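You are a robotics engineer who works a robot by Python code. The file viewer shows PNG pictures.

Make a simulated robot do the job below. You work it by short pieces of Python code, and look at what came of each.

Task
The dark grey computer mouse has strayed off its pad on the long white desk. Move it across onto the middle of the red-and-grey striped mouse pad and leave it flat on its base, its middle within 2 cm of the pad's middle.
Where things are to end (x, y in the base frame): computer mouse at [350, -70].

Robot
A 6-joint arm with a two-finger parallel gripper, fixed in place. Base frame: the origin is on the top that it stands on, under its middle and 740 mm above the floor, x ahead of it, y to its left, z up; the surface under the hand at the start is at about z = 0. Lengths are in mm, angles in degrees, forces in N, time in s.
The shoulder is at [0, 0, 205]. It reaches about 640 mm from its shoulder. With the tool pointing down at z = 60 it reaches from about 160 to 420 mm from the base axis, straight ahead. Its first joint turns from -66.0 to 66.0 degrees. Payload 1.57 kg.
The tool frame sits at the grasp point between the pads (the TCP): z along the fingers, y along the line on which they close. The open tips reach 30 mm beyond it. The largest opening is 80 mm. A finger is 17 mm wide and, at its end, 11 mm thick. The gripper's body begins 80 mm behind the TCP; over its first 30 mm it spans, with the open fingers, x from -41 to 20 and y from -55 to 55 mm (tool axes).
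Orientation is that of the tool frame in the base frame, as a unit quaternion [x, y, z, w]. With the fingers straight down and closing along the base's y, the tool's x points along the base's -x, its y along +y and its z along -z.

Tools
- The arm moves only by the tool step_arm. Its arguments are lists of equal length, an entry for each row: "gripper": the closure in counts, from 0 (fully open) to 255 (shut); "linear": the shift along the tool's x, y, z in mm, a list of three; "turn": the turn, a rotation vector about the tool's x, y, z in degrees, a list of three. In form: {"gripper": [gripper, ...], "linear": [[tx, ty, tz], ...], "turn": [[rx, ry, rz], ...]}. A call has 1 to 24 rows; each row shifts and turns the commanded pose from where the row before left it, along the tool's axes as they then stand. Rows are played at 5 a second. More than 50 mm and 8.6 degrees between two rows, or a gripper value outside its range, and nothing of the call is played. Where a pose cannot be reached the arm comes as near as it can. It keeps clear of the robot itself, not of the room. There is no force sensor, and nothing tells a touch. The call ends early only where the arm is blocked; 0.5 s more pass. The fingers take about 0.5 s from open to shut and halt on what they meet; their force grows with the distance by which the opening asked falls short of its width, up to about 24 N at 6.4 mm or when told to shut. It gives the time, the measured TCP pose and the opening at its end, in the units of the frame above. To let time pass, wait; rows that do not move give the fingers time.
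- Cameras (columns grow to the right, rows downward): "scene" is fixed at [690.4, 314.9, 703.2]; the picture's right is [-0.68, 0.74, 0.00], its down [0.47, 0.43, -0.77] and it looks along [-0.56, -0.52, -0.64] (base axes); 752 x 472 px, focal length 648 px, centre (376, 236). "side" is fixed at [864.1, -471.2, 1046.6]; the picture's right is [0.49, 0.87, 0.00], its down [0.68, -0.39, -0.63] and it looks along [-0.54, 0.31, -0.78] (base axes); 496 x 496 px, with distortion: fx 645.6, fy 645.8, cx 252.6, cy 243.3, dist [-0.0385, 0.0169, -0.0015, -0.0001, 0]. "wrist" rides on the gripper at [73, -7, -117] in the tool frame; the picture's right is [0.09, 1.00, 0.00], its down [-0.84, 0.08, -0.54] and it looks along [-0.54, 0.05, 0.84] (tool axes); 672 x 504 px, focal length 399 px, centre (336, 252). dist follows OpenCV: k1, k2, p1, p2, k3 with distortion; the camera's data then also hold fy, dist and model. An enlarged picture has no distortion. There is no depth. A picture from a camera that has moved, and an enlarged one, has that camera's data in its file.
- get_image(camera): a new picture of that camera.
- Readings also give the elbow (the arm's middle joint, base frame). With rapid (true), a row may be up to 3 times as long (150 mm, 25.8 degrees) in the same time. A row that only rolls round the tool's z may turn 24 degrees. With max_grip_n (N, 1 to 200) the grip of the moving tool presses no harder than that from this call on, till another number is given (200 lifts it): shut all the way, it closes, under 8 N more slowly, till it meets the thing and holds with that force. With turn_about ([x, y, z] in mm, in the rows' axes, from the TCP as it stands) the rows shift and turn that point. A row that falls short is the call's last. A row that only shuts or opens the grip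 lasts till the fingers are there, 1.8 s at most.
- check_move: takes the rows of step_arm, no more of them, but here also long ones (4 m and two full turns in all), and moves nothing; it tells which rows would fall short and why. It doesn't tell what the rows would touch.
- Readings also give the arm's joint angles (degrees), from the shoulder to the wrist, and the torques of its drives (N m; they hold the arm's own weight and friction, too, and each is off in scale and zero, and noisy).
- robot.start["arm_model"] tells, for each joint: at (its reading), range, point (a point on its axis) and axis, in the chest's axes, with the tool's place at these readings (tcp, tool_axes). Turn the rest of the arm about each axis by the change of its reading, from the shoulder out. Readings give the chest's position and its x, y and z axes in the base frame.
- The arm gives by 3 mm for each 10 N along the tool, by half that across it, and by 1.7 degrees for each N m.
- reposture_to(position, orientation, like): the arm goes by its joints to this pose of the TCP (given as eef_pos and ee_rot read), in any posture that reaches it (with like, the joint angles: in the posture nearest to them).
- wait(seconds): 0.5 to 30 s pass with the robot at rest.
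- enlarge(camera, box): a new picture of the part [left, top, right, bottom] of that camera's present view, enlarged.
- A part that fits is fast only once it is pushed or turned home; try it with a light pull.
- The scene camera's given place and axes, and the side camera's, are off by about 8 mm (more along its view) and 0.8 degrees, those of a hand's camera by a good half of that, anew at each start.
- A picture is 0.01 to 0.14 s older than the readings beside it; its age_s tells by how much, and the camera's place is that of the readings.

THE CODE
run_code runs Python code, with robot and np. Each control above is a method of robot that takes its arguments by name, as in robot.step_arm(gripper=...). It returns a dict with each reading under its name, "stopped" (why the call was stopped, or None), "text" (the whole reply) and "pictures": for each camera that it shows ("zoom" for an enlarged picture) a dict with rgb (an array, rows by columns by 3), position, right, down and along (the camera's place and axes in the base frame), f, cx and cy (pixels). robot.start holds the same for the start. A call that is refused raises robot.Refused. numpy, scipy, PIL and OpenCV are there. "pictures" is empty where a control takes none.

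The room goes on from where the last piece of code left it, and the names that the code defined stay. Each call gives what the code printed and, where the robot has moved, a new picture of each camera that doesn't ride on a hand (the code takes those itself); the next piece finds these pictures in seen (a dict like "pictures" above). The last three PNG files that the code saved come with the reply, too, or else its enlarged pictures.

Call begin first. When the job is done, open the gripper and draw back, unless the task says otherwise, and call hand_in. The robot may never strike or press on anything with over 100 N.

Request:
begin()

```text
The code runs in /workdir/runs/start0.
time: 0.0
eef_pos: [243.1, -138.8, 225.4]
ee_rot: [-0.001, 1.0, -0.001, 0.001]
opening: 79.7
joint angles: [21.5, 15.5, 0.0, 75.0, 0.0, 89.4, -21.6]
joint torques: [0.5, -5.5, 0.07, -2.52, -0.47, 0.01, -0.02]
elbow: [76.3, -28.9, 414.4]
chest position: [0.1, -1.0, 204.4]
chest axes: [[1.0, -0.0002, 0.0], [0.0002, 1.0, 0.0], [0.0, 0.0, 1.0]]
at 0 s; pictures: scene, side
```

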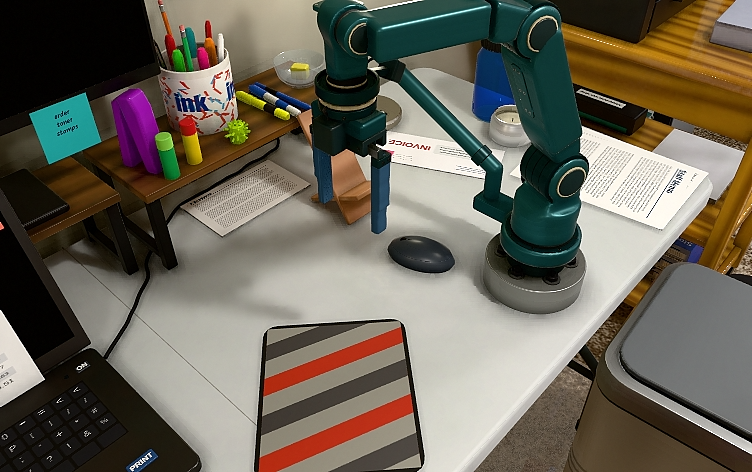

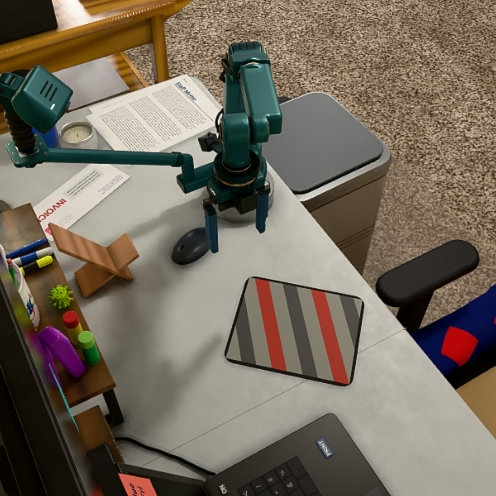

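```python
import numpy as np, cv2
from PIL import Image
print({k:v for k,v in robot.start.items() if k not in('pictures',)})
for c,p in robot.start['pictures'].items(): print(c,{k:v for k,v in p.items() if k!='rgb'})
w=robot.get_image(camera='wrist'); 
print({k:v for k,v in w['pictures']['wrist'].items() if k!='rgb'})
Image.fromarray(w['pictures']['wrist']['rgb']).save('w.png')
z1=robot.enlarge(camera='scene',box=[360,200,480,300]); Image.fromarray(z1['pictures']['zoom']['rgb']).save('z1.png')
z2=robot.enlarge(camera='side',box=[140,195,240,295]); Image.fromarray(z2['pictures']['zoom']['rgb']).save('z2.png')
for z in (z1,z2): print({k:v for k,v in z['pictures']['zoom'].items() if k!='rgb'}, z['pictures']['zoom']['rgb'].shape)
```

```text
{'stopped': None, 'text': 'time: 0.0\neef_pos: [243.1, -138.8, 225.4]\nee_rot: [-0.001, 1.0, -0.001, 0.001]\nopening: 79.7\njoint angles: [21.5, 15.5, 0.0, 75.0, 0.0, 89.4, -21.6]\njoint torques: [0.5, -5.5, 0.07, -2.52, -0.47, 0.01, -0.02]\nelbow: [76.3, -28.9, 414.4]\nchest position: [0.1, -1.0, 204.4]\nchest axes: [[1.0, -0.0002, 0.0], [0.0002, 1.0, 0.0], [0.0, 0.0, 1.0]]', 'time': 0.0, 'eef_pos': [243.1, -138.8, 225.4], 'ee_rot': [-0.001, 1.0, -0.001, 0.001], 'opening': 79.7, 'joint angles': [21.5, 15.5, 0.0, 75.0, 0.0, 89.4, -21.6], 'joint torques': [0.5, -5.5, 0.07, -2.52, -0.47, 0.01, -0.02], 'elbow': [76.3, -28.9, 414.4], 'chest position': [0.1, -1.0, 204.4], 'chest axes': [[1.0, -0.0002, 0.0], [0.0002, 1.0, 0.0], [0.0, 0.0, 1.0]], 'arm_model': {'at': [21.5, 15.53, 0.0, 75.02, 0.04, 89.35, -21.61], 'range': [[-64.0, 64.0], [-84.0, 118.0], [0.0, 0.0], [2.0, 147.0], [-164.0, 164.0], [-115.0, 115.0], [-172.0, 172.0]], 'point': [[0.0, 0.0, -105.0], [0.0, 0.0, 0.0], [17.0, -6.7, 65.6], [77.5, -30.5, 212.2], [135.3, -53.3, 235.1], [242.7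, -139.0, 233.8], [242.8, -139.0, 174.8]], 'axis': [[0.0, 0.0, -1.0], [0.3665, 0.9304, 0.0], [0.0, 0.0, 0.0], [0.3665, 0.9304, 0.0], [0.9304, -0.3664, -0.0095], [0.3665, 0.9304, 0.0006], [0.0019, -0.0001, -1.0]], 'slides': [False, False, False, False, False, False, False], 'tcp': [243.1, -139.0, 19.8], 'tool_axes': [[-1.0, -0.002, -0.0019], [-0.002, 1.0, -0.0001], [0.0019, -0.0001, -1.0]]}}
scene {'position': array([690.4, 314.9, 703.2]), 'right': array([-0.6753,  0.7376,  0.    ]), 'down': array([ 0.4747,  0.4346, -0.7654]), 'along': array([-0.5645, -0.5168, -0.6436]), 'f': 648.4, 'cx': 376.0, 'cy': 236.0, 'age_s': 0.033}
wrist {'position': array([ 168.1, -147.7,  340.9]), 'right': array([-9.290e-02,  9.957e-01,  5.000e-04]), 'down': array([0.8349, 0.0776, 0.5449]), 'along': array([ 0.5425,  0.051 , -0.8386]), 'f': 398.7, 'cx': 336.0, 'cy': 252.0, 'age_s': 0.03}
side {'position': array([ 864.1, -471.2, 1046.6]), 'right': array([0.4938, 0.8696, 0.    ]), 'down': array([ 0.6779, -0.385 , -0.6263]), 'along': array([-0.5446,  0.3093, -0.7796]), 'f': 645.6, 'cx': 252.6, 'cy': 243.3, 'fy': 645.8, 'dist': array([-0.0385,  0.0169, -0.0015, -0.0001,  0.    ]), 'model': 'radial', 'age_s': 0.039}
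{'position': array([ 168.1, -147.7,  340.9]), 'right': array([-9.290e-02,  9.957e-01,  5.000e-04]), 'down': array([0.8349, 0.0776, 0.5449]), 'along': array([ 0.5425,  0.051 , -0.8386]), 'f': 398.7, 'cx': 336.0, 'cy': 252.0, 'age_s': 0.03}
{'position': array([690.4, 314.9, 703.2]), 'right': array([-0.6753,  0.7376,  0.    ]), 'down': array([ 0.4747,  0.4346, -0.7654]), 'along': array([-0.5645, -0.5168, -0.6436]), 'f': 3060.5, 'cx': 168.3, 'cy': 169.9, 'age_s': 0.033} (472, 752, 3)
{'position': array([ 864.1, -471.2, 1046.6]), 'right': array([0.4938, 0.8696, 0.    ]), 'down': array([ 0.6779, -0.385 , -0.6263]), 'along': array([-0.5446,  0.3093, -0.7796]), 'f': 3197.1, 'cx': 558.3, 'cy': 239.3, 'age_s': 0.039} (496, 496, 3)
at 0 s; pictures: w.png, z1.png, z2.png
```

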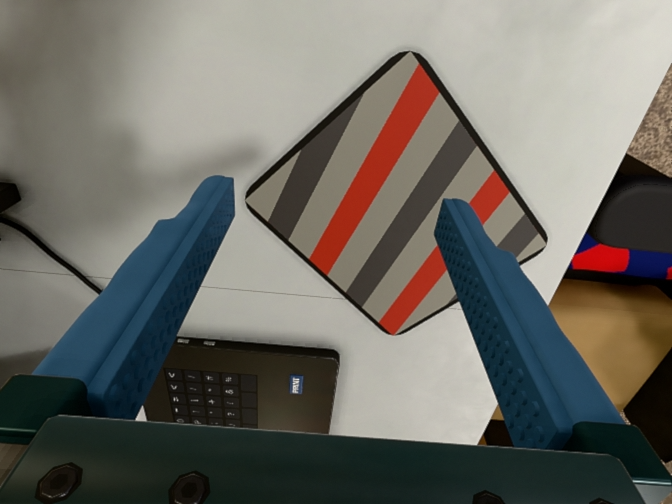

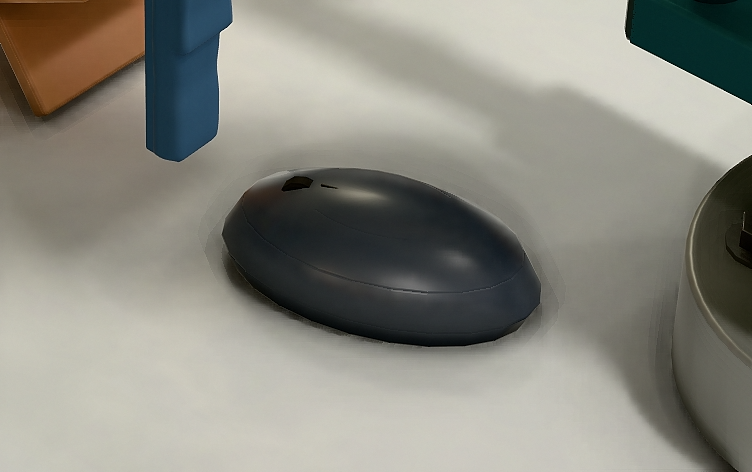

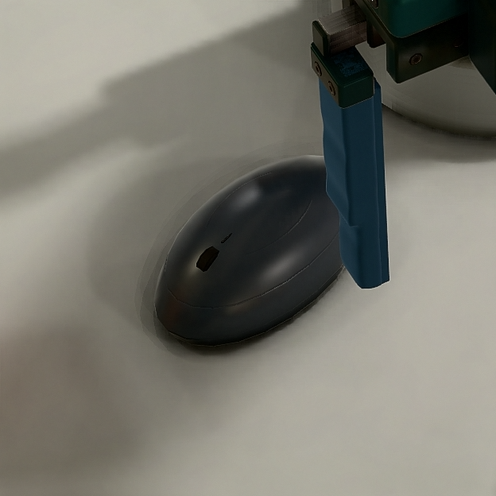

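```python
def ray(p,u,v):
    x=(u-p['cx'])/p['f']; y=(v-p['cy'])/p.get('fy',p['f'])
    if 'dist' in p and p['dist'] is not None:
        K=np.array([[p['f'],0,p['cx']],[0,p['fy'],p['cy']],[0,0,1]])
        x,y=cv2.undistortPoints(np.array([[[u,v]]],float),K,np.array(p['dist']))[0,0]
    d=np.array(p['along'])+x*np.array(p['right'])+y*np.array(p['down'])
    return np.array(p['position']),d/np.linalg.norm(d)
def hit(p,u,v,z=0):
    o,d=ray(p,u,v); return o+d*(z-o[2])/d[2]
def proj(p,P):
    r=np.array(P)-p['position']; z=r@p['along']
    return np.array([p['cx']+p['f']*(r@p['right'])/z,p['cy']+p.get('fy',p['f'])*(r@p['down'])/z])
def tri(rs):
    A=np.zeros((3,3));b=np.zeros(3)
    for o,d in rs:
        M=np.eye(3)-np.outer(d,d);A+=M;b+=M@o
    P=np.linalg.solve(A,b)
    return P,[np.linalg.norm(np.cross(P-o,d)) for o,d in rs]
Z1=z1['pictures']['zoom'];Z2=z2['pictures']['zoom'];W0=w['pictures']['wrist']
S=robot.start['pictures']['scene'];D=robot.start['pictures']['side']
print('wheel',tri([ray(Z1,297,183),ray(Z2,207,258)]))
print('centre',hit(Z1,382,258,15),hit(Z2,255,250,15))
print('ends',hit(Z1,223,235,12),hit(Z1,540,298,12),hit(Z2,165,325,12),hit(Z2,335,165,12))
for n,p,c in(('w',W0,[(411,47),(243,200),(394,338),(551,243)]),('side',D,[(250,275),(223,358),(351,387),(366,299)]),('scene',S,[(403,318),(263,326),(254,480),(425,468)])):
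    P=np.array([hit(p,*q,3) for q in c]);print(n,P.round(),P.mean(0))
print('stand',hit(S,350,223),hit(D,87,296),hit(D,135,278))
print('base',hit(S,535,313),hit(S,483,280))
```

```text
wheel (array([  77.15449017, -192.51383508,   21.73834759]), [np.float64(6.862851223765995), np.float64(6.862851223765981)])
centre [  72.13812079 -153.23738849   15.        ] [  86.56683783 -173.58916835   15.        ]
ends [  97.04198717 -202.93638477   12.        ] [  49.31831716 -103.54942279   12.        ] [ 101.2925661  -221.76518636   12.        ] [  59.66997865 -122.95851646   12.        ]
w [[ 197.  -88.    3.]
 [ 337. -219.    3.]
 [ 500.  -48.    3.]
 [ 356.   85.    3.]] [347.71026421 -67.36696615   3.        ]
side [[ 203. -102.    3.]
 [ 341. -236.    3.]
 [ 504.  -67.    3.]
 [ 365.   66.    3.]] [353.05469765 -84.67888435   3.        ]
scene [[ 187.  -93.    3.]
 [ 335. -231.    3.]
 [ 496.  -55.    3.]
 [ 350.   82.    3.]] [341.89175894 -74.35488926   3.        ]
stand [  78.2157457  -306.40814221    0.        ] [  88.12014186 -403.12551821    0.        ] [  94.3818969  -304.01380801    0.        ]
base [45.38105912 42.69766176  0.        ] [ 39.58394979 -54.71487934   0.        ]
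at 0 s; pictures: none, as the robot has not moved
```

```python
a=robot.enlarge(camera='scene',box=[280,0,620,320]); Image.fromarray(a['pictures']['zoom']['rgb']).save('z1.png')
b=robot.enlarge(camera='side',box=[0,20,300,320]); Image.fromarray(b['pictures']['zoom']['rgb']).save('z2.png')
A=a['pictures']['zoom'];B=b['pictures']['zoom']
```

```text
at 0 s; pictures: z1.png, z2.png
```

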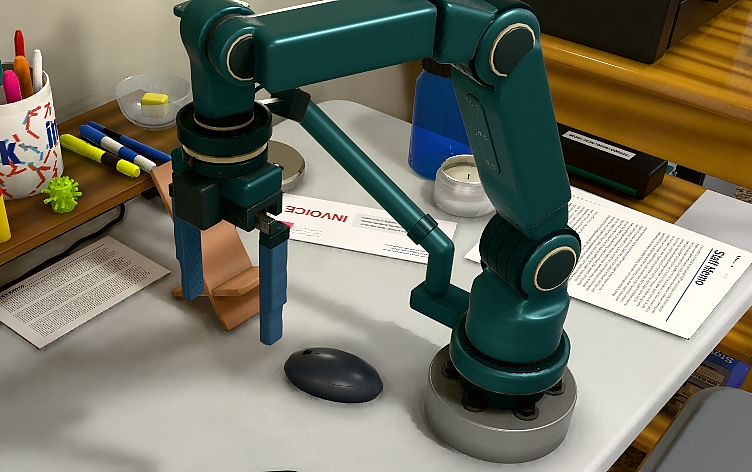

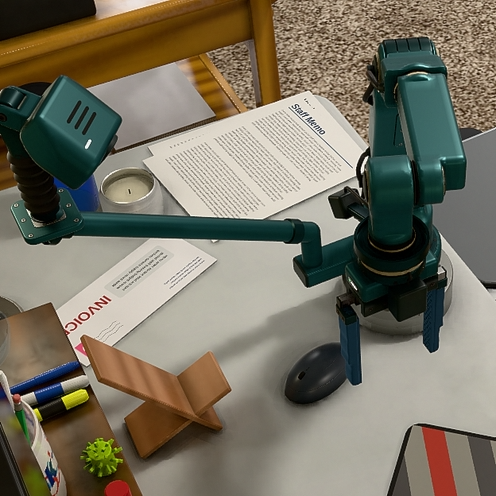

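```python
print('bracket',tri([ray(A,425,293),ray(B,310,268)]))
print('knee',tri([ray(A,440,248),ray(B,311,231)]))
print('collar',tri([ray(A,421,227),ray(B,296,231)]))
print('far end',tri([ray(A,292,103),ray(B,65,225)]))
print('stand top', tri([ray(A,152,170),ray(B,82,337)]))
print('stand lip', tri([ray(A,258,275),ray(B,211,352)]), tri([ray(A,215,297),ray(B,229,390)]))
print('stand feet', hit(A,228,330),hit(A,173,295),hit(B,222,428),hit(B,140,458))
print(robot.start['arm_model'])
```

```text
bracket (array([ -33.54217644, -121.38594419,   77.06158046]), [np.float64(7.124269419654129), np.float64(7.12426941965415)])
knee (array([ -36.7263264 , -113.15087549,  136.84136385]), [np.float64(8.096529826194852), np.float64(8.096529826194962)])
collar (array([ -29.60263603, -135.4488999 ,  155.09998368]), [np.float64(9.37401328621398), np.float64(9.374013286213758)])
far end (array([-118.55693739, -383.07974763,  191.68413703]), [np.float64(2.3660038277775204), np.float64(2.3660038277774276)])
stand top (array([  62.65437218, -421.74925609,  176.26428153]), [np.float64(17.588830571989696), np.float64(17.588830571989575)])
stand lip (array([  43.86899245, -287.57059873,   72.29221306]), [np.float64(3.8838478608153078), np.float64(3.883847860815385)]) (array([ 108.67426632, -291.85957964,   74.5922175 ]), [np.float64(3.509015952108321), np.float64(3.5090159521084106)])
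stand feet [  80.08333739 -305.48600335    0.        ] [  76.75197715 -402.62232767    0.        ] [  95.53850281 -307.78350779    0.        ] [  87.99340673 -409.60737163    0.        ]
{'at': [21.5, 15.53, 0.0, 75.02, 0.04, 89.35, -21.61], 'range': [[-64.0, 64.0], [-84.0, 118.0], [0.0, 0.0], [2.0, 147.0], [-164.0, 164.0], [-115.0, 115.0], [-172.0, 172.0]], 'point': [[0.0, 0.0, -105.0], [0.0, 0.0, 0.0], [17.0, -6.7, 65.6], [77.5, -30.5, 212.2], [135.3, -53.3, 235.1], [242.7, -139.0, 233.8], [242.8, -139.0, 174.8]], 'axis': [[0.0, 0.0, -1.0], [0.3665, 0.9304, 0.0], [0.0, 0.0, 0.0], [0.3665, 0.9304, 0.0], [0.9304, -0.3664, -0.0095], [0.3665, 0.9304, 0.0006], [0.0019, -0.0001, -1.0]], 'slides': [False, False, False, False, False, False, False], 'tcp': [243.1, -139.0, 19.8], 'tool_axes': [[-1.0, -0.002, -0.0019], [-0.002, 1.0, -0.0001], [0.0019, -0.0001, -1.0]]}
at 0 s; pictures: none, as the robot has not moved
```

```python
from scipy.spatial.transform import Rotation as Rot
def Rdown(yaw): return Rot.from_euler('z',yaw,degrees=True)*Rot.from_quat([0,1,0,0])
cur={'p':np.array(robot.start['eef_pos']),'R':Rot.from_quat(robot.start['ee_rot']),'g':0}
def rows_to(p,R,g=None,step=25,astep=6):
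    p=np.array(p,float); g=cur['g'] if g is None else g
    dr=(cur['R'].inv()*R).as_rotvec(degrees=True)
    n=int(max(1,np.ceil(np.linalg.norm(p-cur['p'])/step),np.ceil(np.linalg.norm(dr)/astep)))
    L=[];T=[];Rc=cur['R']
    for i in range(n):
        L.append(Rc.inv().apply((p-cur['p'])/n).tolist());T.append((dr/n).tolist())
        Rc=Rc*Rot.from_rotvec(dr/n,degrees=True)
    return dict(gripper=[g]*n,linear=L,turn=T)
def go(p,R,g=None,step=25,astep=6,**kw):
    rows=rows_to(p,R,g,step,astep)
    r=robot.step_arm(**rows,**kw)
    cur.update(p=np.array(p,float),R=R,g=rows['gripper'][-1])
    print(r['text']); 
    if r['stopped']: print('STOPPED',r['stopped'])
    return r
print(robot.check_move(**rows_to([79,-163,150],Rdown(-65)))['text'])
print('bottle', hit(S,492,120), tri([ray(S,492,42),ray(D,35,110)]))
r=go([195,-165,215],Rdown(-20))
```

```text
every row is in reach
bottle [-378.60433698 -327.12770911    0.        ] (array([-327.55060373, -333.82331681,  167.35693162]), [np.float64(24.260854084428676), np.float64(24.260854084428765)])
time: 1.4
eef_pos: [195.0, -163.8, 214.9]
ee_rot: [0.173, 0.985, -0.001, -0.001]
opening: 79.7
joint angles: [31.0, 8.5, 0.0, 87.5, -0.1, 84.0, -11.0]
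joint torques: [0.98, -4.28, 0.12, -2.82, -0.47, 0.11, 0.01]
elbow: [50.3, -29.7, 426.6]
joints allow a turn about the tool's z of: [180.0, -160.0]
chest position: [0.1, -1.0, 204.4]
chest axes: [[1.0, 0.0, 0.0], [0.0, 1.0, 0.0], [0.0, 0.0, 1.0]]
at 1 s; pictures: scene, side
```

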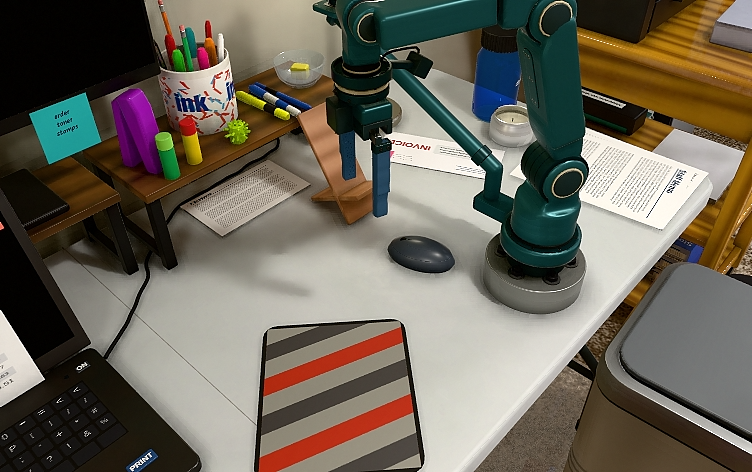

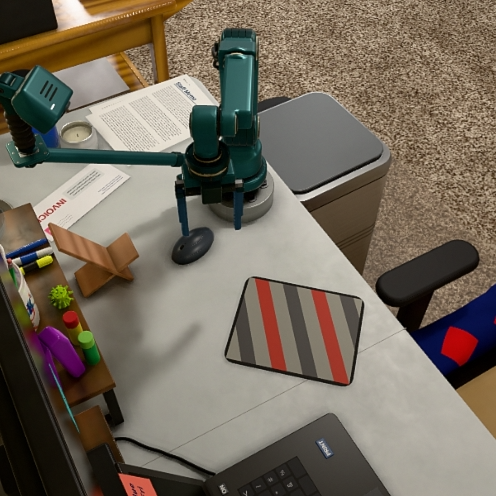

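```python
r=go([140,-165,180],Rdown(-45))
r=go([80,-163,140],Rdown(-65))
w=robot.get_image(camera='wrist');W1=w['pictures']['wrist'];Image.fromarray(W1['rgb']).save('w.png')
print({k:v for k,v in W1.items() if k!='rgb'})
```

```text
time: 2.9
eef_pos: [139.5, -165.6, 179.8]
ee_rot: [0.383, 0.924, 0.0, 0.002]
opening: 79.7
joint angles: [39.3, -0.6, 0.0, 109.0, 0.2, 71.3, 5.7]
joint torques: [1.05, -3.19, 0.02, -2.35, -0.55, -0.07, 0.01]
elbow: [18.0, -14.1, 430.9]
joints allow a turn about the tool's z of: [160.0, -170.0]
chest position: [0.1, -1.0, 204.4]
chest axes: [[1.0, 0.0, 0.0], [0.0, 1.0, 0.0], [0.0, 0.0, 1.0]]
time: 4.2
eef_pos: [80.8, -163.8, 139.8]
ee_rot: [0.539, 0.842, 0.001, 0.001]
opening: 79.7
joint angles: [51.2, -5.9, 0.0, 126.8, 0.2, 58.9, 13.9]
joint torques: [-0.01, -3.48, 0.04, -2.1, -0.51, -0.09, 0.01]
elbow: [-2.2, 0.4, 431.3]
joints allow a turn about the tool's z of: [150.0, -180.0]
chest position: [0.1, -1.0, 204.4]
chest axes: [[1.0, 0.0, 0.0], [0.0, 1.0, 0.0], [0.0, 0.0, 1.0]]
{'position': array([  42. , -101.1,  256.4]), 'right': array([0.8658, 0.5004, 0.0029]), 'down': array([ 0.4187, -0.7277,  0.5434]), 'along': array([ 0.274 , -0.4693, -0.8395]), 'f': 398.7, 'cx': 336.0, 'cy': 252.0, 'age_s': 0.045}
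at 4 s; pictures: scene, side, w.png
```

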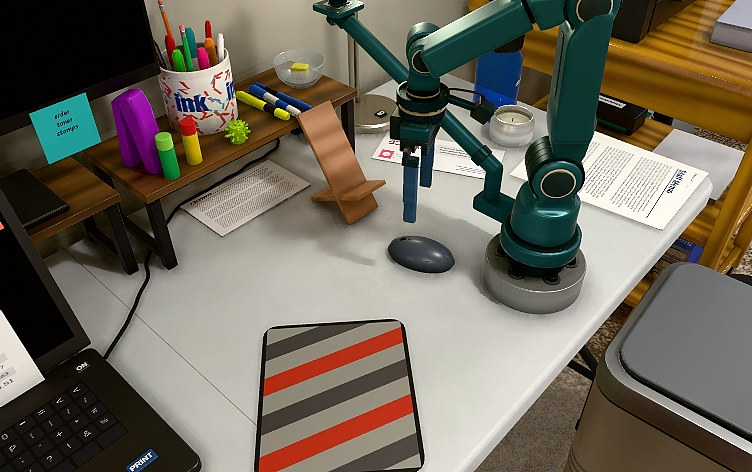

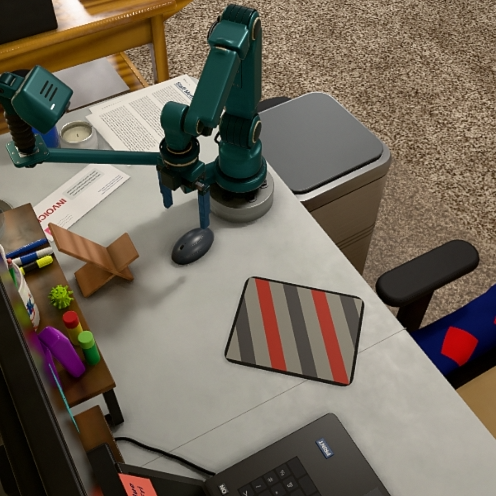

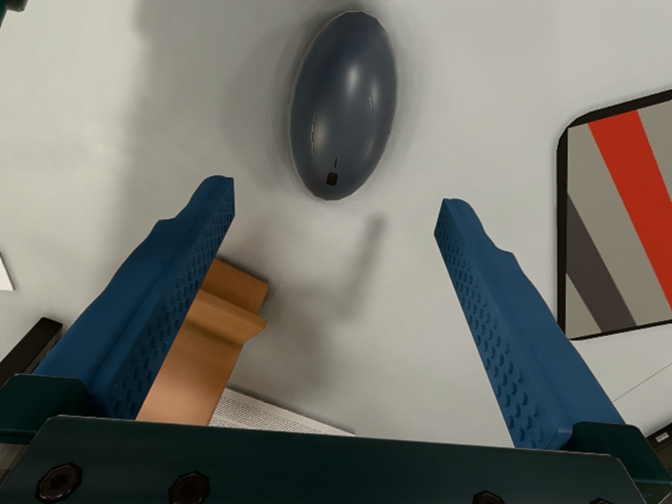

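```python
def outline(img,seed,thr=95):
    g=cv2.GaussianBlur(img,(3,3),0).astype(int)
    m=((g[...,0]<thr)&(g[...,2]>=g[...,0]-2)).astype(np.uint8)
    m=cv2.morphologyEx(m,cv2.MORPH_OPEN,np.ones((3,3),np.uint8))
    cs,_=cv2.findContours(m,cv2.RETR_EXTERNAL,cv2.CHAIN_APPROX_NONE)
    c=[c for c in cs if cv2.pointPolygonTest(c,seed,False)>0][0]
    return cv2.convexHull(c)[:,0,:],c[:,0,:]
h,c=outline(W1['rgb'],(340,110))
im=W1['rgb'].copy();cv2.polylines(im,[h],True,(255,0,0),1)
for z in (8,14,20):
    P=np.array([hit(W1,*q,z)[:2] for q in c],np.float32)
    print(z,cv2.fitEllipse(P),cv2.minAreaRect(P))
print('wheel',tri([ray(W1,332,179),ray(Z1,297,183)]),tri([ray(W1,332,179),ray(Z2,207,258)]))
Rm=Rot.from_quat(r['ee_rot']);pm=np.array(r['eef_pos'])
for sx in(-8.5,8.5):
    for sy in(-40,40):
        q=proj(W1,pm+Rm.apply([sx,sy,30]));print(sx,sy,q);cv2.circle(im,tuple(int(round(x)) for x in q),2,(255,255,0),-1)
Image.fromarray(cv2.resize(im[0:280,180:520],None,fx=3,fy=3,interpolation=cv2.INTER_CUBIC)).save('w.png')
a=robot.enlarge(camera='scene',box=[350,170,490,290]); Image.fromarray(a['pictures']['zoom']['rgb']).save('z1.png');A=a['pictures']['zoom']
b=robot.enlarge(camera='side',box=[135,165,245,275]); Image.fromarray(b['pictures']['zoom']['rgb']).save('z2.png');B=b['pictures']['zoom']
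for sy in(-45,45):
    print(proj(A,pm+Rm.apply([0,sy,30])),proj(B,pm+Rm.apply([0,sy,30])))
```

```text
8 ((76.50361633300781, -152.17718505859375), (61.91499710083008, 107.35047149658203), 21.09130096435547) ((76.47732543945312, -152.71908569335938), (62.31333923339844, 110.26210021972656), 22.765634536743164)
14 ((75.6701889038086, -150.9434356689453), (60.419464111328125, 104.75746154785156), 21.09130096435547) ((75.64453887939453, -151.47225952148438), (60.80819320678711, 107.59876251220703), 22.765636444091797)
20 ((74.8367691040039, -149.70968627929688), (58.92393493652344, 102.16445922851562), 21.09130096435547) ((74.81175231933594, -150.22540283203125), (59.303035736083984, 104.93544006347656), 22.765649795532227)
wheel (array([  85.49371379, -179.9142689 ,   40.92659385]), [np.float64(0.5410009841336872), np.float64(0.5410009841337353)]) (array([  87.34223266, -190.73625042,   20.04840548]), [np.float64(4.261212109508403), np.float64(4.2612121095083895)])
-8.5 -40 [242.80694079 218.94171051]
-8.5 40 [432.12565742 234.20630751]
8.5 -40 [241.31954907 180.78521764]
8.5 40 [441.5082812  197.87456698]
[385.97606184  80.46709228] [172.82564639 162.6466761 ]
[324.47078145 217.044049  ] [335.28376354 253.40831781]
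at 4 s; pictures: w.png, z1.png, z2.png
```

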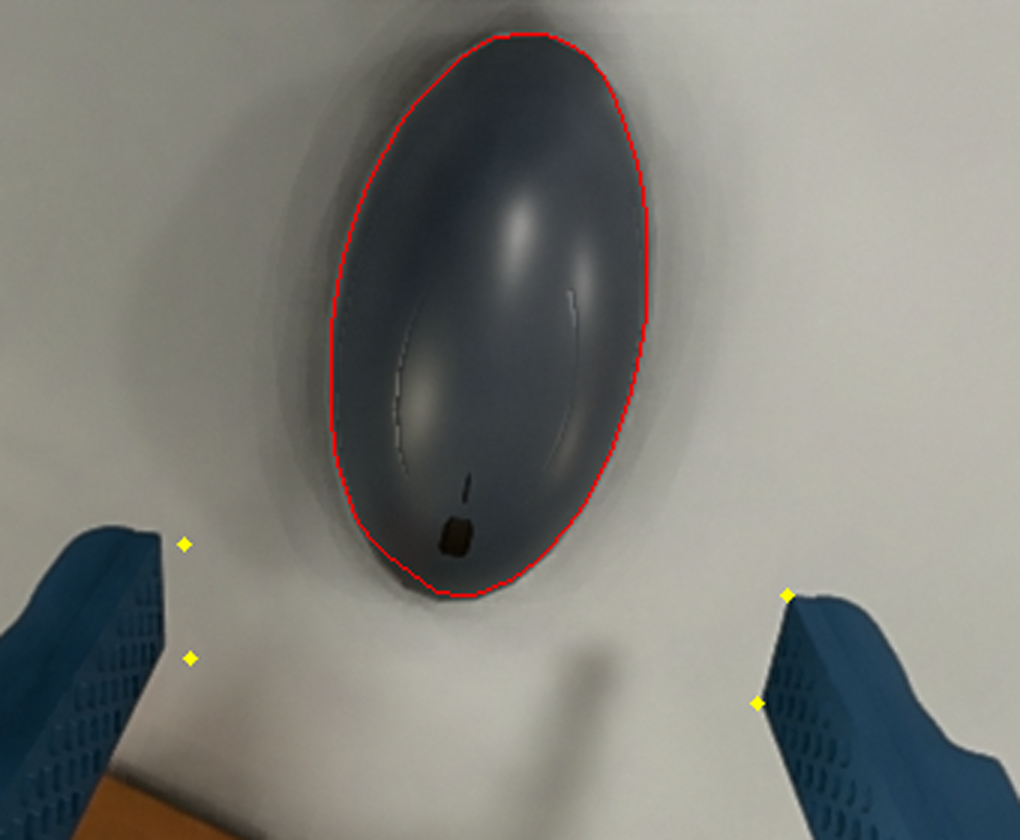

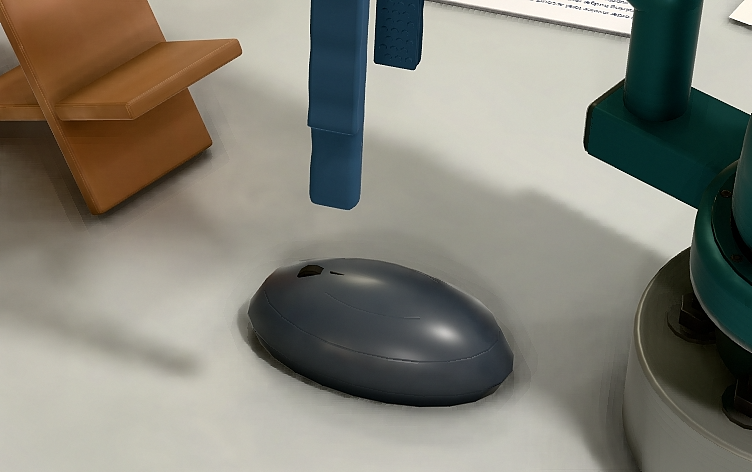

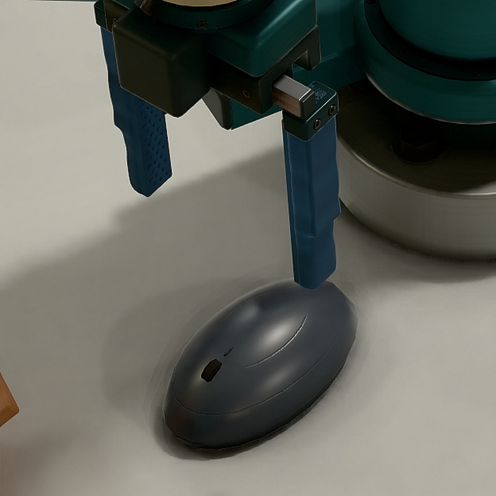

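```python
ca=np.array([-11,13]);cb=np.array([25,-28]);cw=np.array([3,1.5])
def t3(a,b,w_=None):
    rs=[ray(A,*(np.array(a)+ca)),ray(B,*(np.array(b)+cb))]
    if w_ is not None: rs.append(ray(W1,*(np.array(w_)+cw)))
    return tri(rs)
print('wheel',t3((310,270),(211,370)),t3((310,270),(211,370),(332,179)))
print('btn',t3((337,273),(229,352),(335.5,162)))
print('centre',t3((381,332),(260,365)),t3((381,332),(260,365),(343,105)))
for z in (10,16):
    P=np.array([hit(W1,*(q+cw),z)[:2] for q in c],np.float32)
    print(z,cv2.fitEllipse(P))
print('base edge', [hit(A,*(np.array(q)+ca),0).round() for q in[(300,375),(350,396),(420,407),(470,405)]])
```

```text
wheel (array([  89.51971007, -182.15398035,   36.85106283]), [np.float64(0.849588747278323), np.float64(0.8495887472782451)]) (array([  88.67264433, -181.92421706,   35.84731692]), [np.float64(1.2308102814650563), np.float64(0.7996593251328971), np.float64(0.7914545328255985)])
btn (array([  84.83986525, -171.05067778,   38.0776446 ]), [np.float64(1.205653464955718), np.float64(0.6883565310153223), np.float64(0.7543810242083091)])
centre (array([  77.91157826, -153.9819004 ,   11.96396488]), [np.float64(0.10818408232824725), np.float64(0.10818408232824257)]) (array([  76.55039541, -151.45306055,   10.07376261]), [np.float64(3.3184811389927518), np.float64(1.9007962420484916), np.float64(4.914711736903811)])
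10 ((78.24559783935547, -151.6327362060547), (61.58275604248047, 106.84265899658203), 21.46796417236328)
16 ((77.36299896240234, -150.40223693847656), (60.08317565917969, 104.24097442626953), 21.46796417236328)
base edge [array([ 110., -170.,    0.]), array([ 105., -147.,    0.]), array([  91., -122.,    0.]), array([  77., -108.,    0.])]
at 4 s; pictures: none, as the robot has not moved
```

```python
print(robot.check_move(**rows_to([77.5,-152,33],Rdown(-68.5)))['text'])
r=go([77.5,-152,78],Rdown(-68.5),step=15)
w=robot.get_image(camera='wrist');W2=w['pictures']['wrist'];Image.fromarray(W2['rgb']).save('w.png')
h,c=outline(W2['rgb'],(340,130))
for z in (10,16):
    P=np.array([hit(W2,*(q+cw),z)[:2] for q in c],np.float32)
    print(z,cv2.fitEllipse(P))
a=robot.enlarge(camera='scene',box=[330,90,590,310]); Image.fromarray(a['pictures']['zoom']['rgb']).save('z1.png')
b=robot.enlarge(camera='side',box=[130,130,280,280]); Image.fromarray(b['pictures']['zoom']['rgb']).save('z2.png')
```

```text
every row is in reach
time: 5.7
eef_pos: [77.6, -151.9, 78.2]
ee_rot: [0.562, 0.827, 0.0, 0.0]
opening: 79.7
joint angles: [49.2, 1.4, 0.0, 140.8, 0.0, 37.7, 19.3]
joint torques: [0.41, -3.05, 0.04, -1.34, -0.25, -0.08, 0.0]
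elbow: [19.3, -22.6, 430.2]
joints allow a turn about the tool's z of: [150.0, -190.0]
chest position: [0.1, -1.0, 204.4]
chest axes: [[1.0, 0.0, 0.0], [0.0, 1.0, 0.0], [0.0, 0.0, 1.0]]
10 ((78.40042114257812, -152.55393981933594), (62.238807678222656, 108.13300323486328), 22.459632873535156)
16 ((77.28810119628906, -150.47268676757812), (60.232181549072266, 104.64671325683594), 22.459632873535156)
at 6 s; pictures: scene, side, w.png, z1.png, z2.png
```

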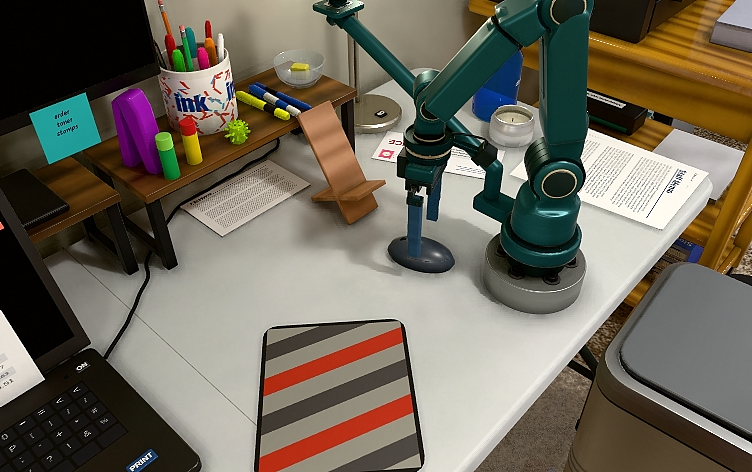

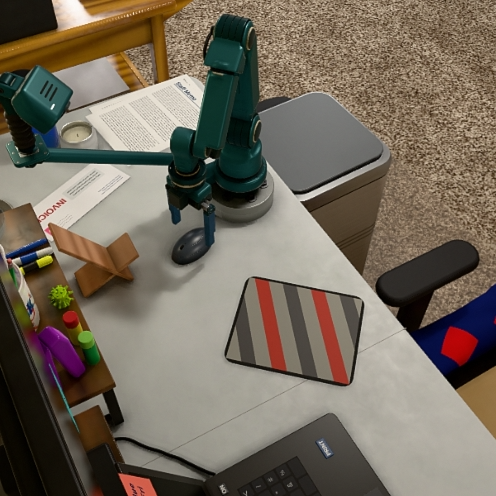

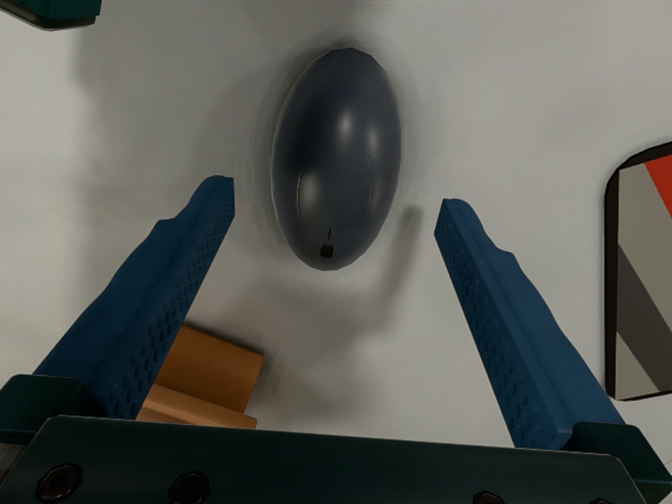

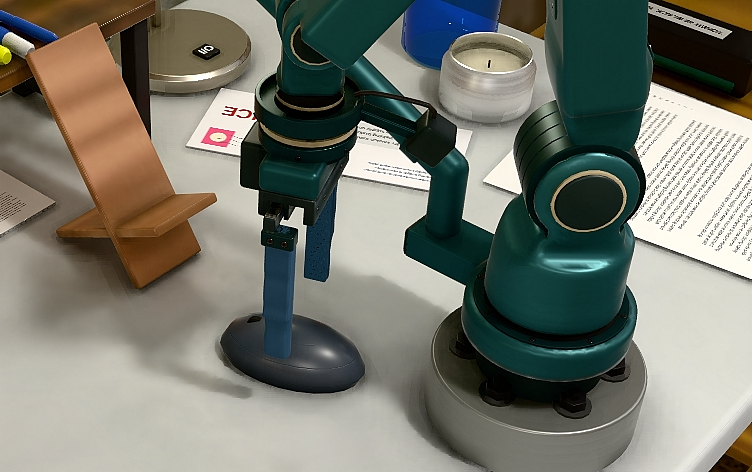

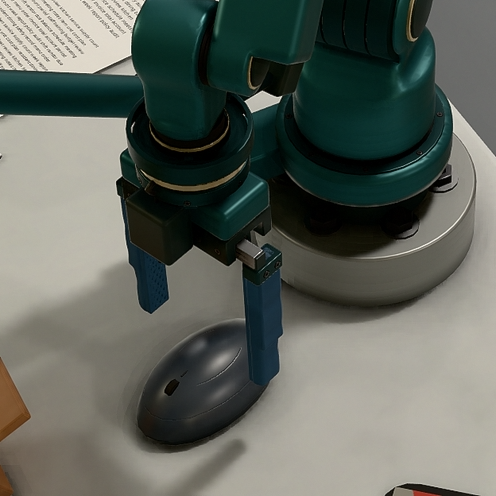

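```python
r=go([77.4,-151,34],Rdown(-68),step=8)
w=robot.get_image(camera='wrist');W3=w['pictures']['wrist'];Image.fromarray(W3['rgb']).save('w.png')
a=robot.enlarge(camera='scene',box=[350,180,490,300]); Image.fromarray(a['pictures']['zoom']['rgb']).save('z1.png')
b=robot.enlarge(camera='side',box=[140,190,240,290]); Image.fromarray(b['pictures']['zoom']['rgb']).save('z2.png')
```

```text
time: 7.3
eef_pos: [77.7, -151.6, 33.8]
ee_rot: [0.558, 0.83, 0.0, 0.0]
opening: 79.7
joint angles: [49.0, 13.5, 0.0, 146.1, 0.0, 20.4, 18.9]
joint torques: [1.15, -3.28, 0.05, -0.53, -0.1, -0.09, -0.07]
elbow: [49.8, -55.3, 419.3]
joints allow a turn about the tool's z of: [150.0, -40.0]
chest position: [0.1, -1.0, 204.4]
chest axes: [[1.0, 0.0, 0.0], [0.0, 1.0, 0.0], [0.0, 0.0, 1.0]]
at 7 s; pictures: scene, side, w.png, z1.png, z2.png
```

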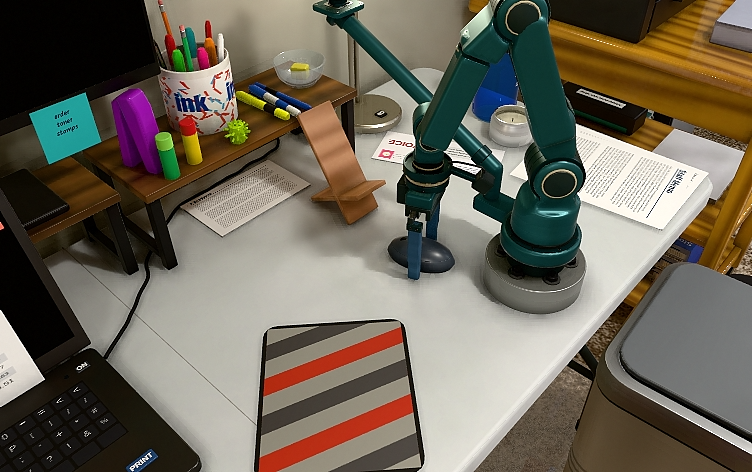

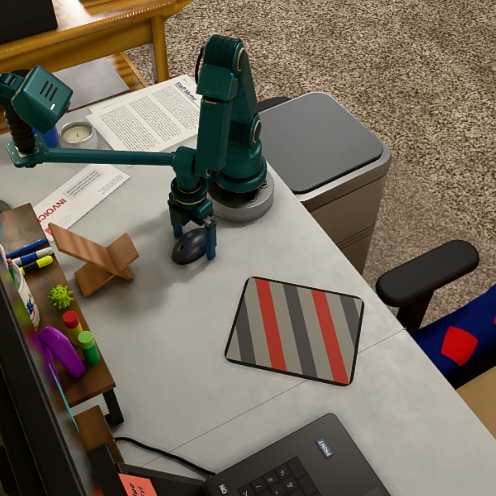

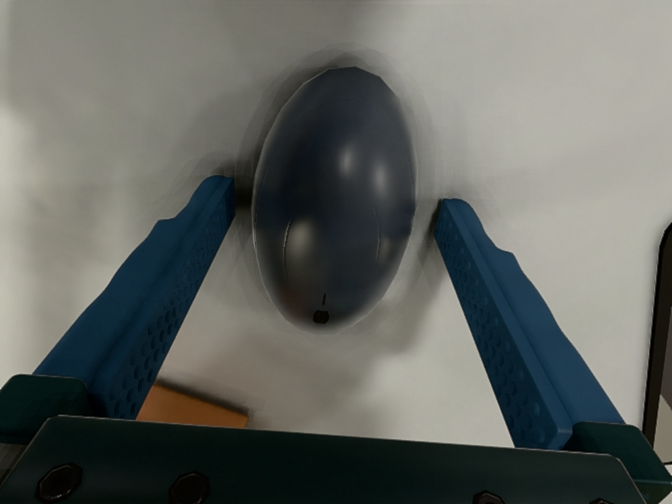

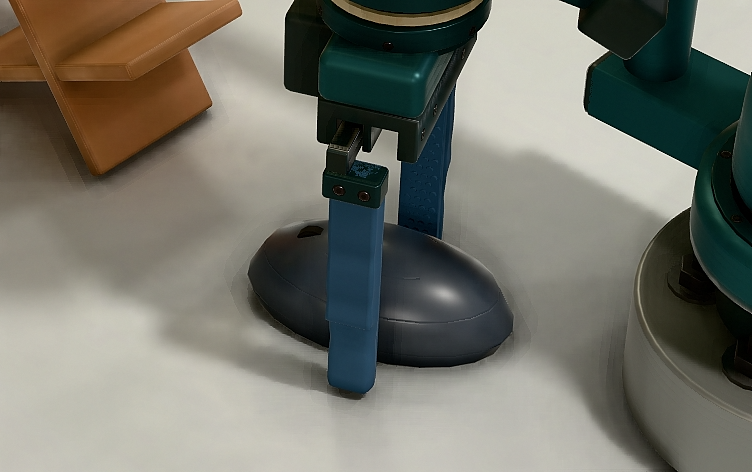

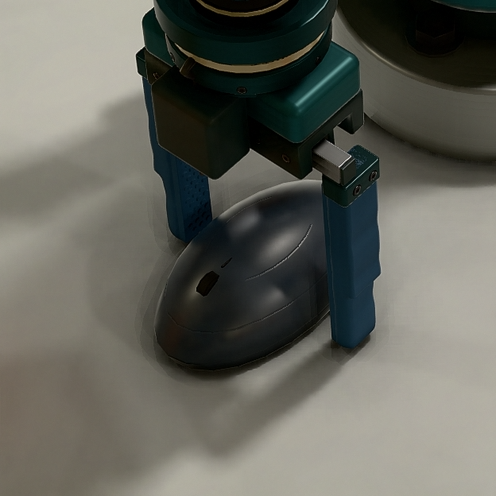

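```python
r=robot.step_arm(gripper=[255]*3,linear=[[0,0,0]]*3,turn=[[0,0,0]]*3,max_grip_n=15);cur['g']=255;print(r['text'])
def snaps(sb,db):
    global Wn,An,Bn
    Wn=robot.get_image(camera='wrist')['pictures']['wrist'];Image.fromarray(Wn['rgb']).save('w.png')
    An=robot.enlarge(camera='scene',box=sb)['pictures']['zoom']; Image.fromarray(An['rgb']).save('z1.png')
    Bn=robot.enlarge(camera='side',box=db)['pictures']['zoom']; Image.fromarray(Bn['rgb']).save('z2.png')
snaps([350,180,490,300],[140,190,240,290]);Wg=Wn
```

```text
time: 8.7
eef_pos: [77.5, -151.5, 33.7]
ee_rot: [0.558, 0.83, 0.0, 0.0]
opening: 62.7
joint angles: [49.1, 13.5, 0.0, 146.1, 0.1, 20.4, 18.7]
joint torques: [0.56, -3.62, 0.02, -0.97, -0.18, -0.01, -0.02]
elbow: [49.8, -55.3, 419.3]
joints allow a turn about the tool's z of: [150.0, -40.0]
chest position: [0.1, -1.0, 204.4]
chest axes: [[1.0, 0.0, 0.0], [0.0, 1.0, 0.0], [0.0, 0.0, 1.0]]
at 9 s; pictures: scene, side, w.png, z1.png, z2.png
```

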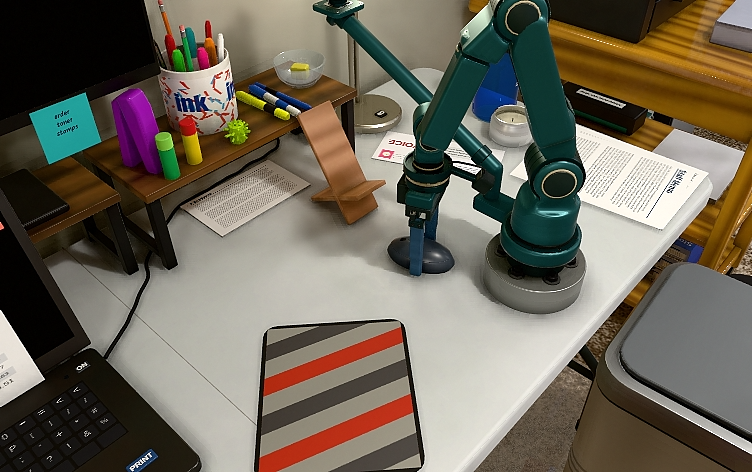

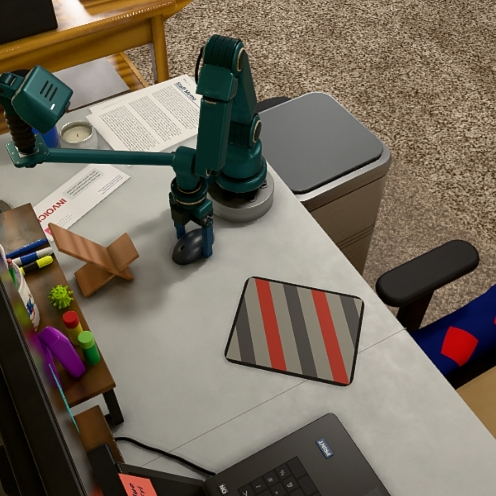

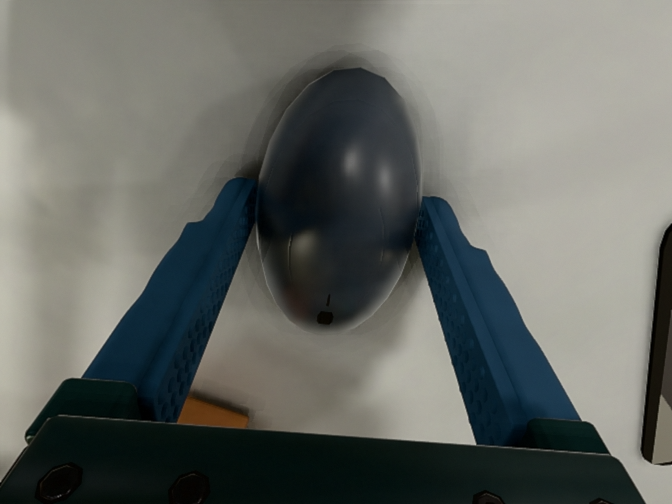

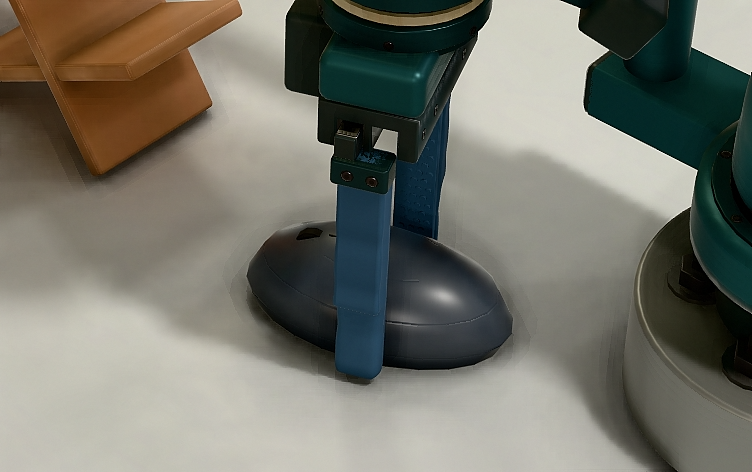

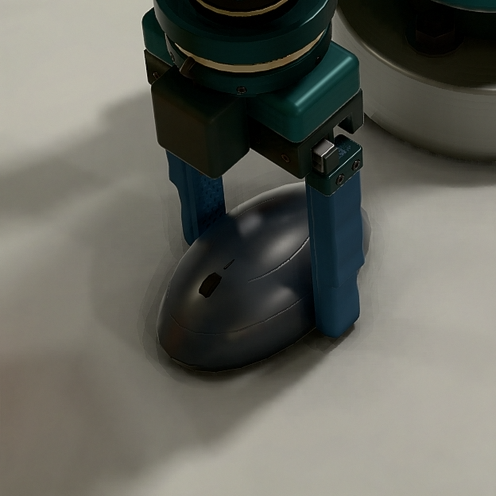

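```python
r=go([79,-152,64],Rdown(-68),step=6)
snaps([350,180,490,300],[140,190,240,290])
```

```text
time: 10.3
eef_pos: [78.5, -151.8, 64.2]
ee_rot: [0.558, 0.83, 0.0, 0.0]
opening: 62.7
joint angles: [49.0, 5.0, 0.0, 142.7, 0.0, 32.3, 18.9]
joint torques: [0.56, -4.06, -0.02, -1.88, -0.27, 0.08, -0.04]
elbow: [32.7, -31.9, 429.2]
joints allow a turn about the tool's z of: [150.0, -70.0]
chest position: [0.1, -1.0, 204.4]
chest axes: [[1.0, 0.0, 0.0], [0.0, 1.0, 0.0], [0.0, 0.0, 1.0]]
at 10 s; pictures: scene, side, w.png, z1.png, z2.png
```

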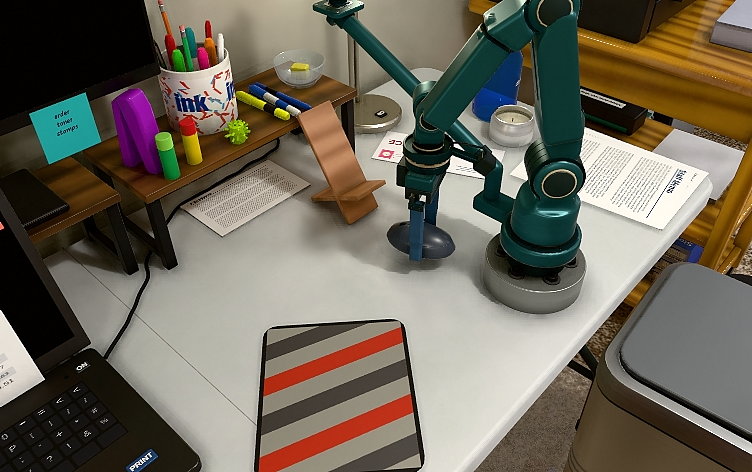

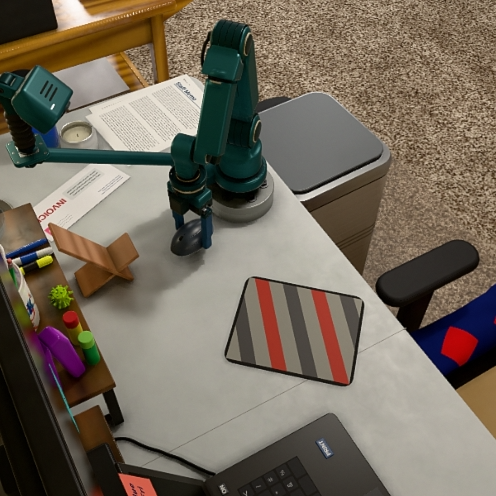

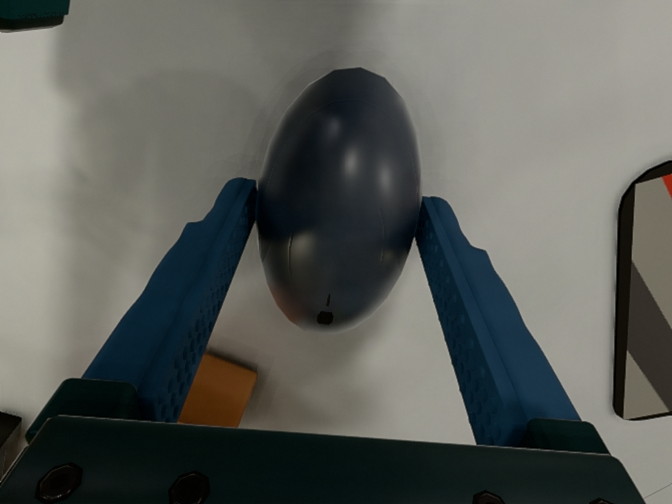

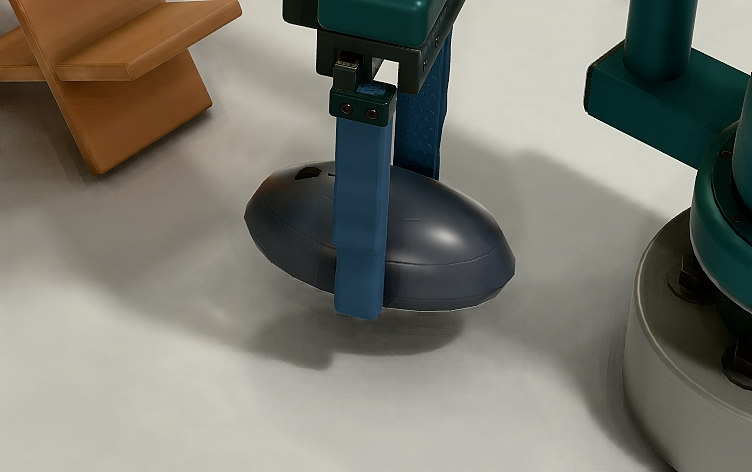

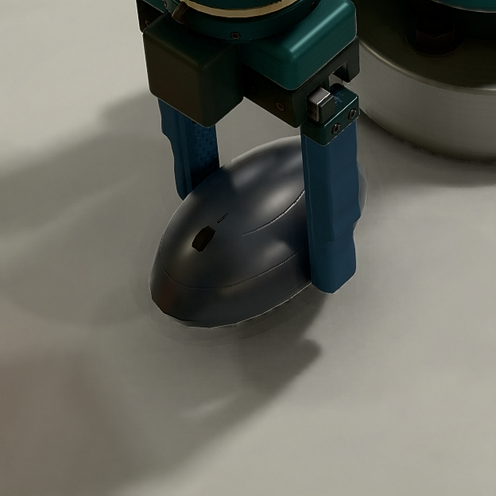

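```python
r=go([150,-140,80],Rdown(-55),step=15,astep=4)
print(robot.check_move(**rows_to([350,-70,36],Rdown(-44)))['text'])
r=go([350,-70,70],Rdown(-44),step=18,astep=4)
snaps([230,250,450,472],[210,250,380,420])
```

```text
time: 11.8
eef_pos: [150.1, -139.2, 80.6]
ee_rot: [0.462, 0.887, 0.003, -0.002]
opening: 62.7
joint angles: [31.8, 8.8, 0.0, 130.4, 0.4, 41.0, 22.9]
joint torques: [1.17, -4.93, 0.03, -1.8, -0.27, -0.08, -0.05]
elbow: [48.8, -31.7, 424.7]
joints allow a turn about the tool's z of: [150.0, -190.0]
chest position: [0.1, -1.0, 204.4]
chest axes: [[1.0, 0.0, 0.0], [0.0, 1.0, 0.0], [0.0, 0.0, 1.0]]
every row is in reach
time: 14.6
eef_pos: [347.1, -71.8, 69.4]
ee_rot: [0.376, 0.927, 0.001, -0.002]
opening: 62.7
joint angles: [5.1, 43.1, 0.0, 74.9, 0.3, 62.2, 39.0]
joint torques: [1.14, -8.69, 0.02, -2.52, -0.35, -0.1, -0.08]
elbow: [170.4, -11.9, 357.4]
joints allow a turn about the tool's z of: [130.0, -210.0]
chest position: [0.1, -1.0, 204.4]
chest axes: [[1.0, 0.0, 0.0], [0.0, 1.0, 0.0], [0.0, 0.0, 1.0]]
at 15 s; pictures: scene, side, w.png, z1.png, z2.png
```

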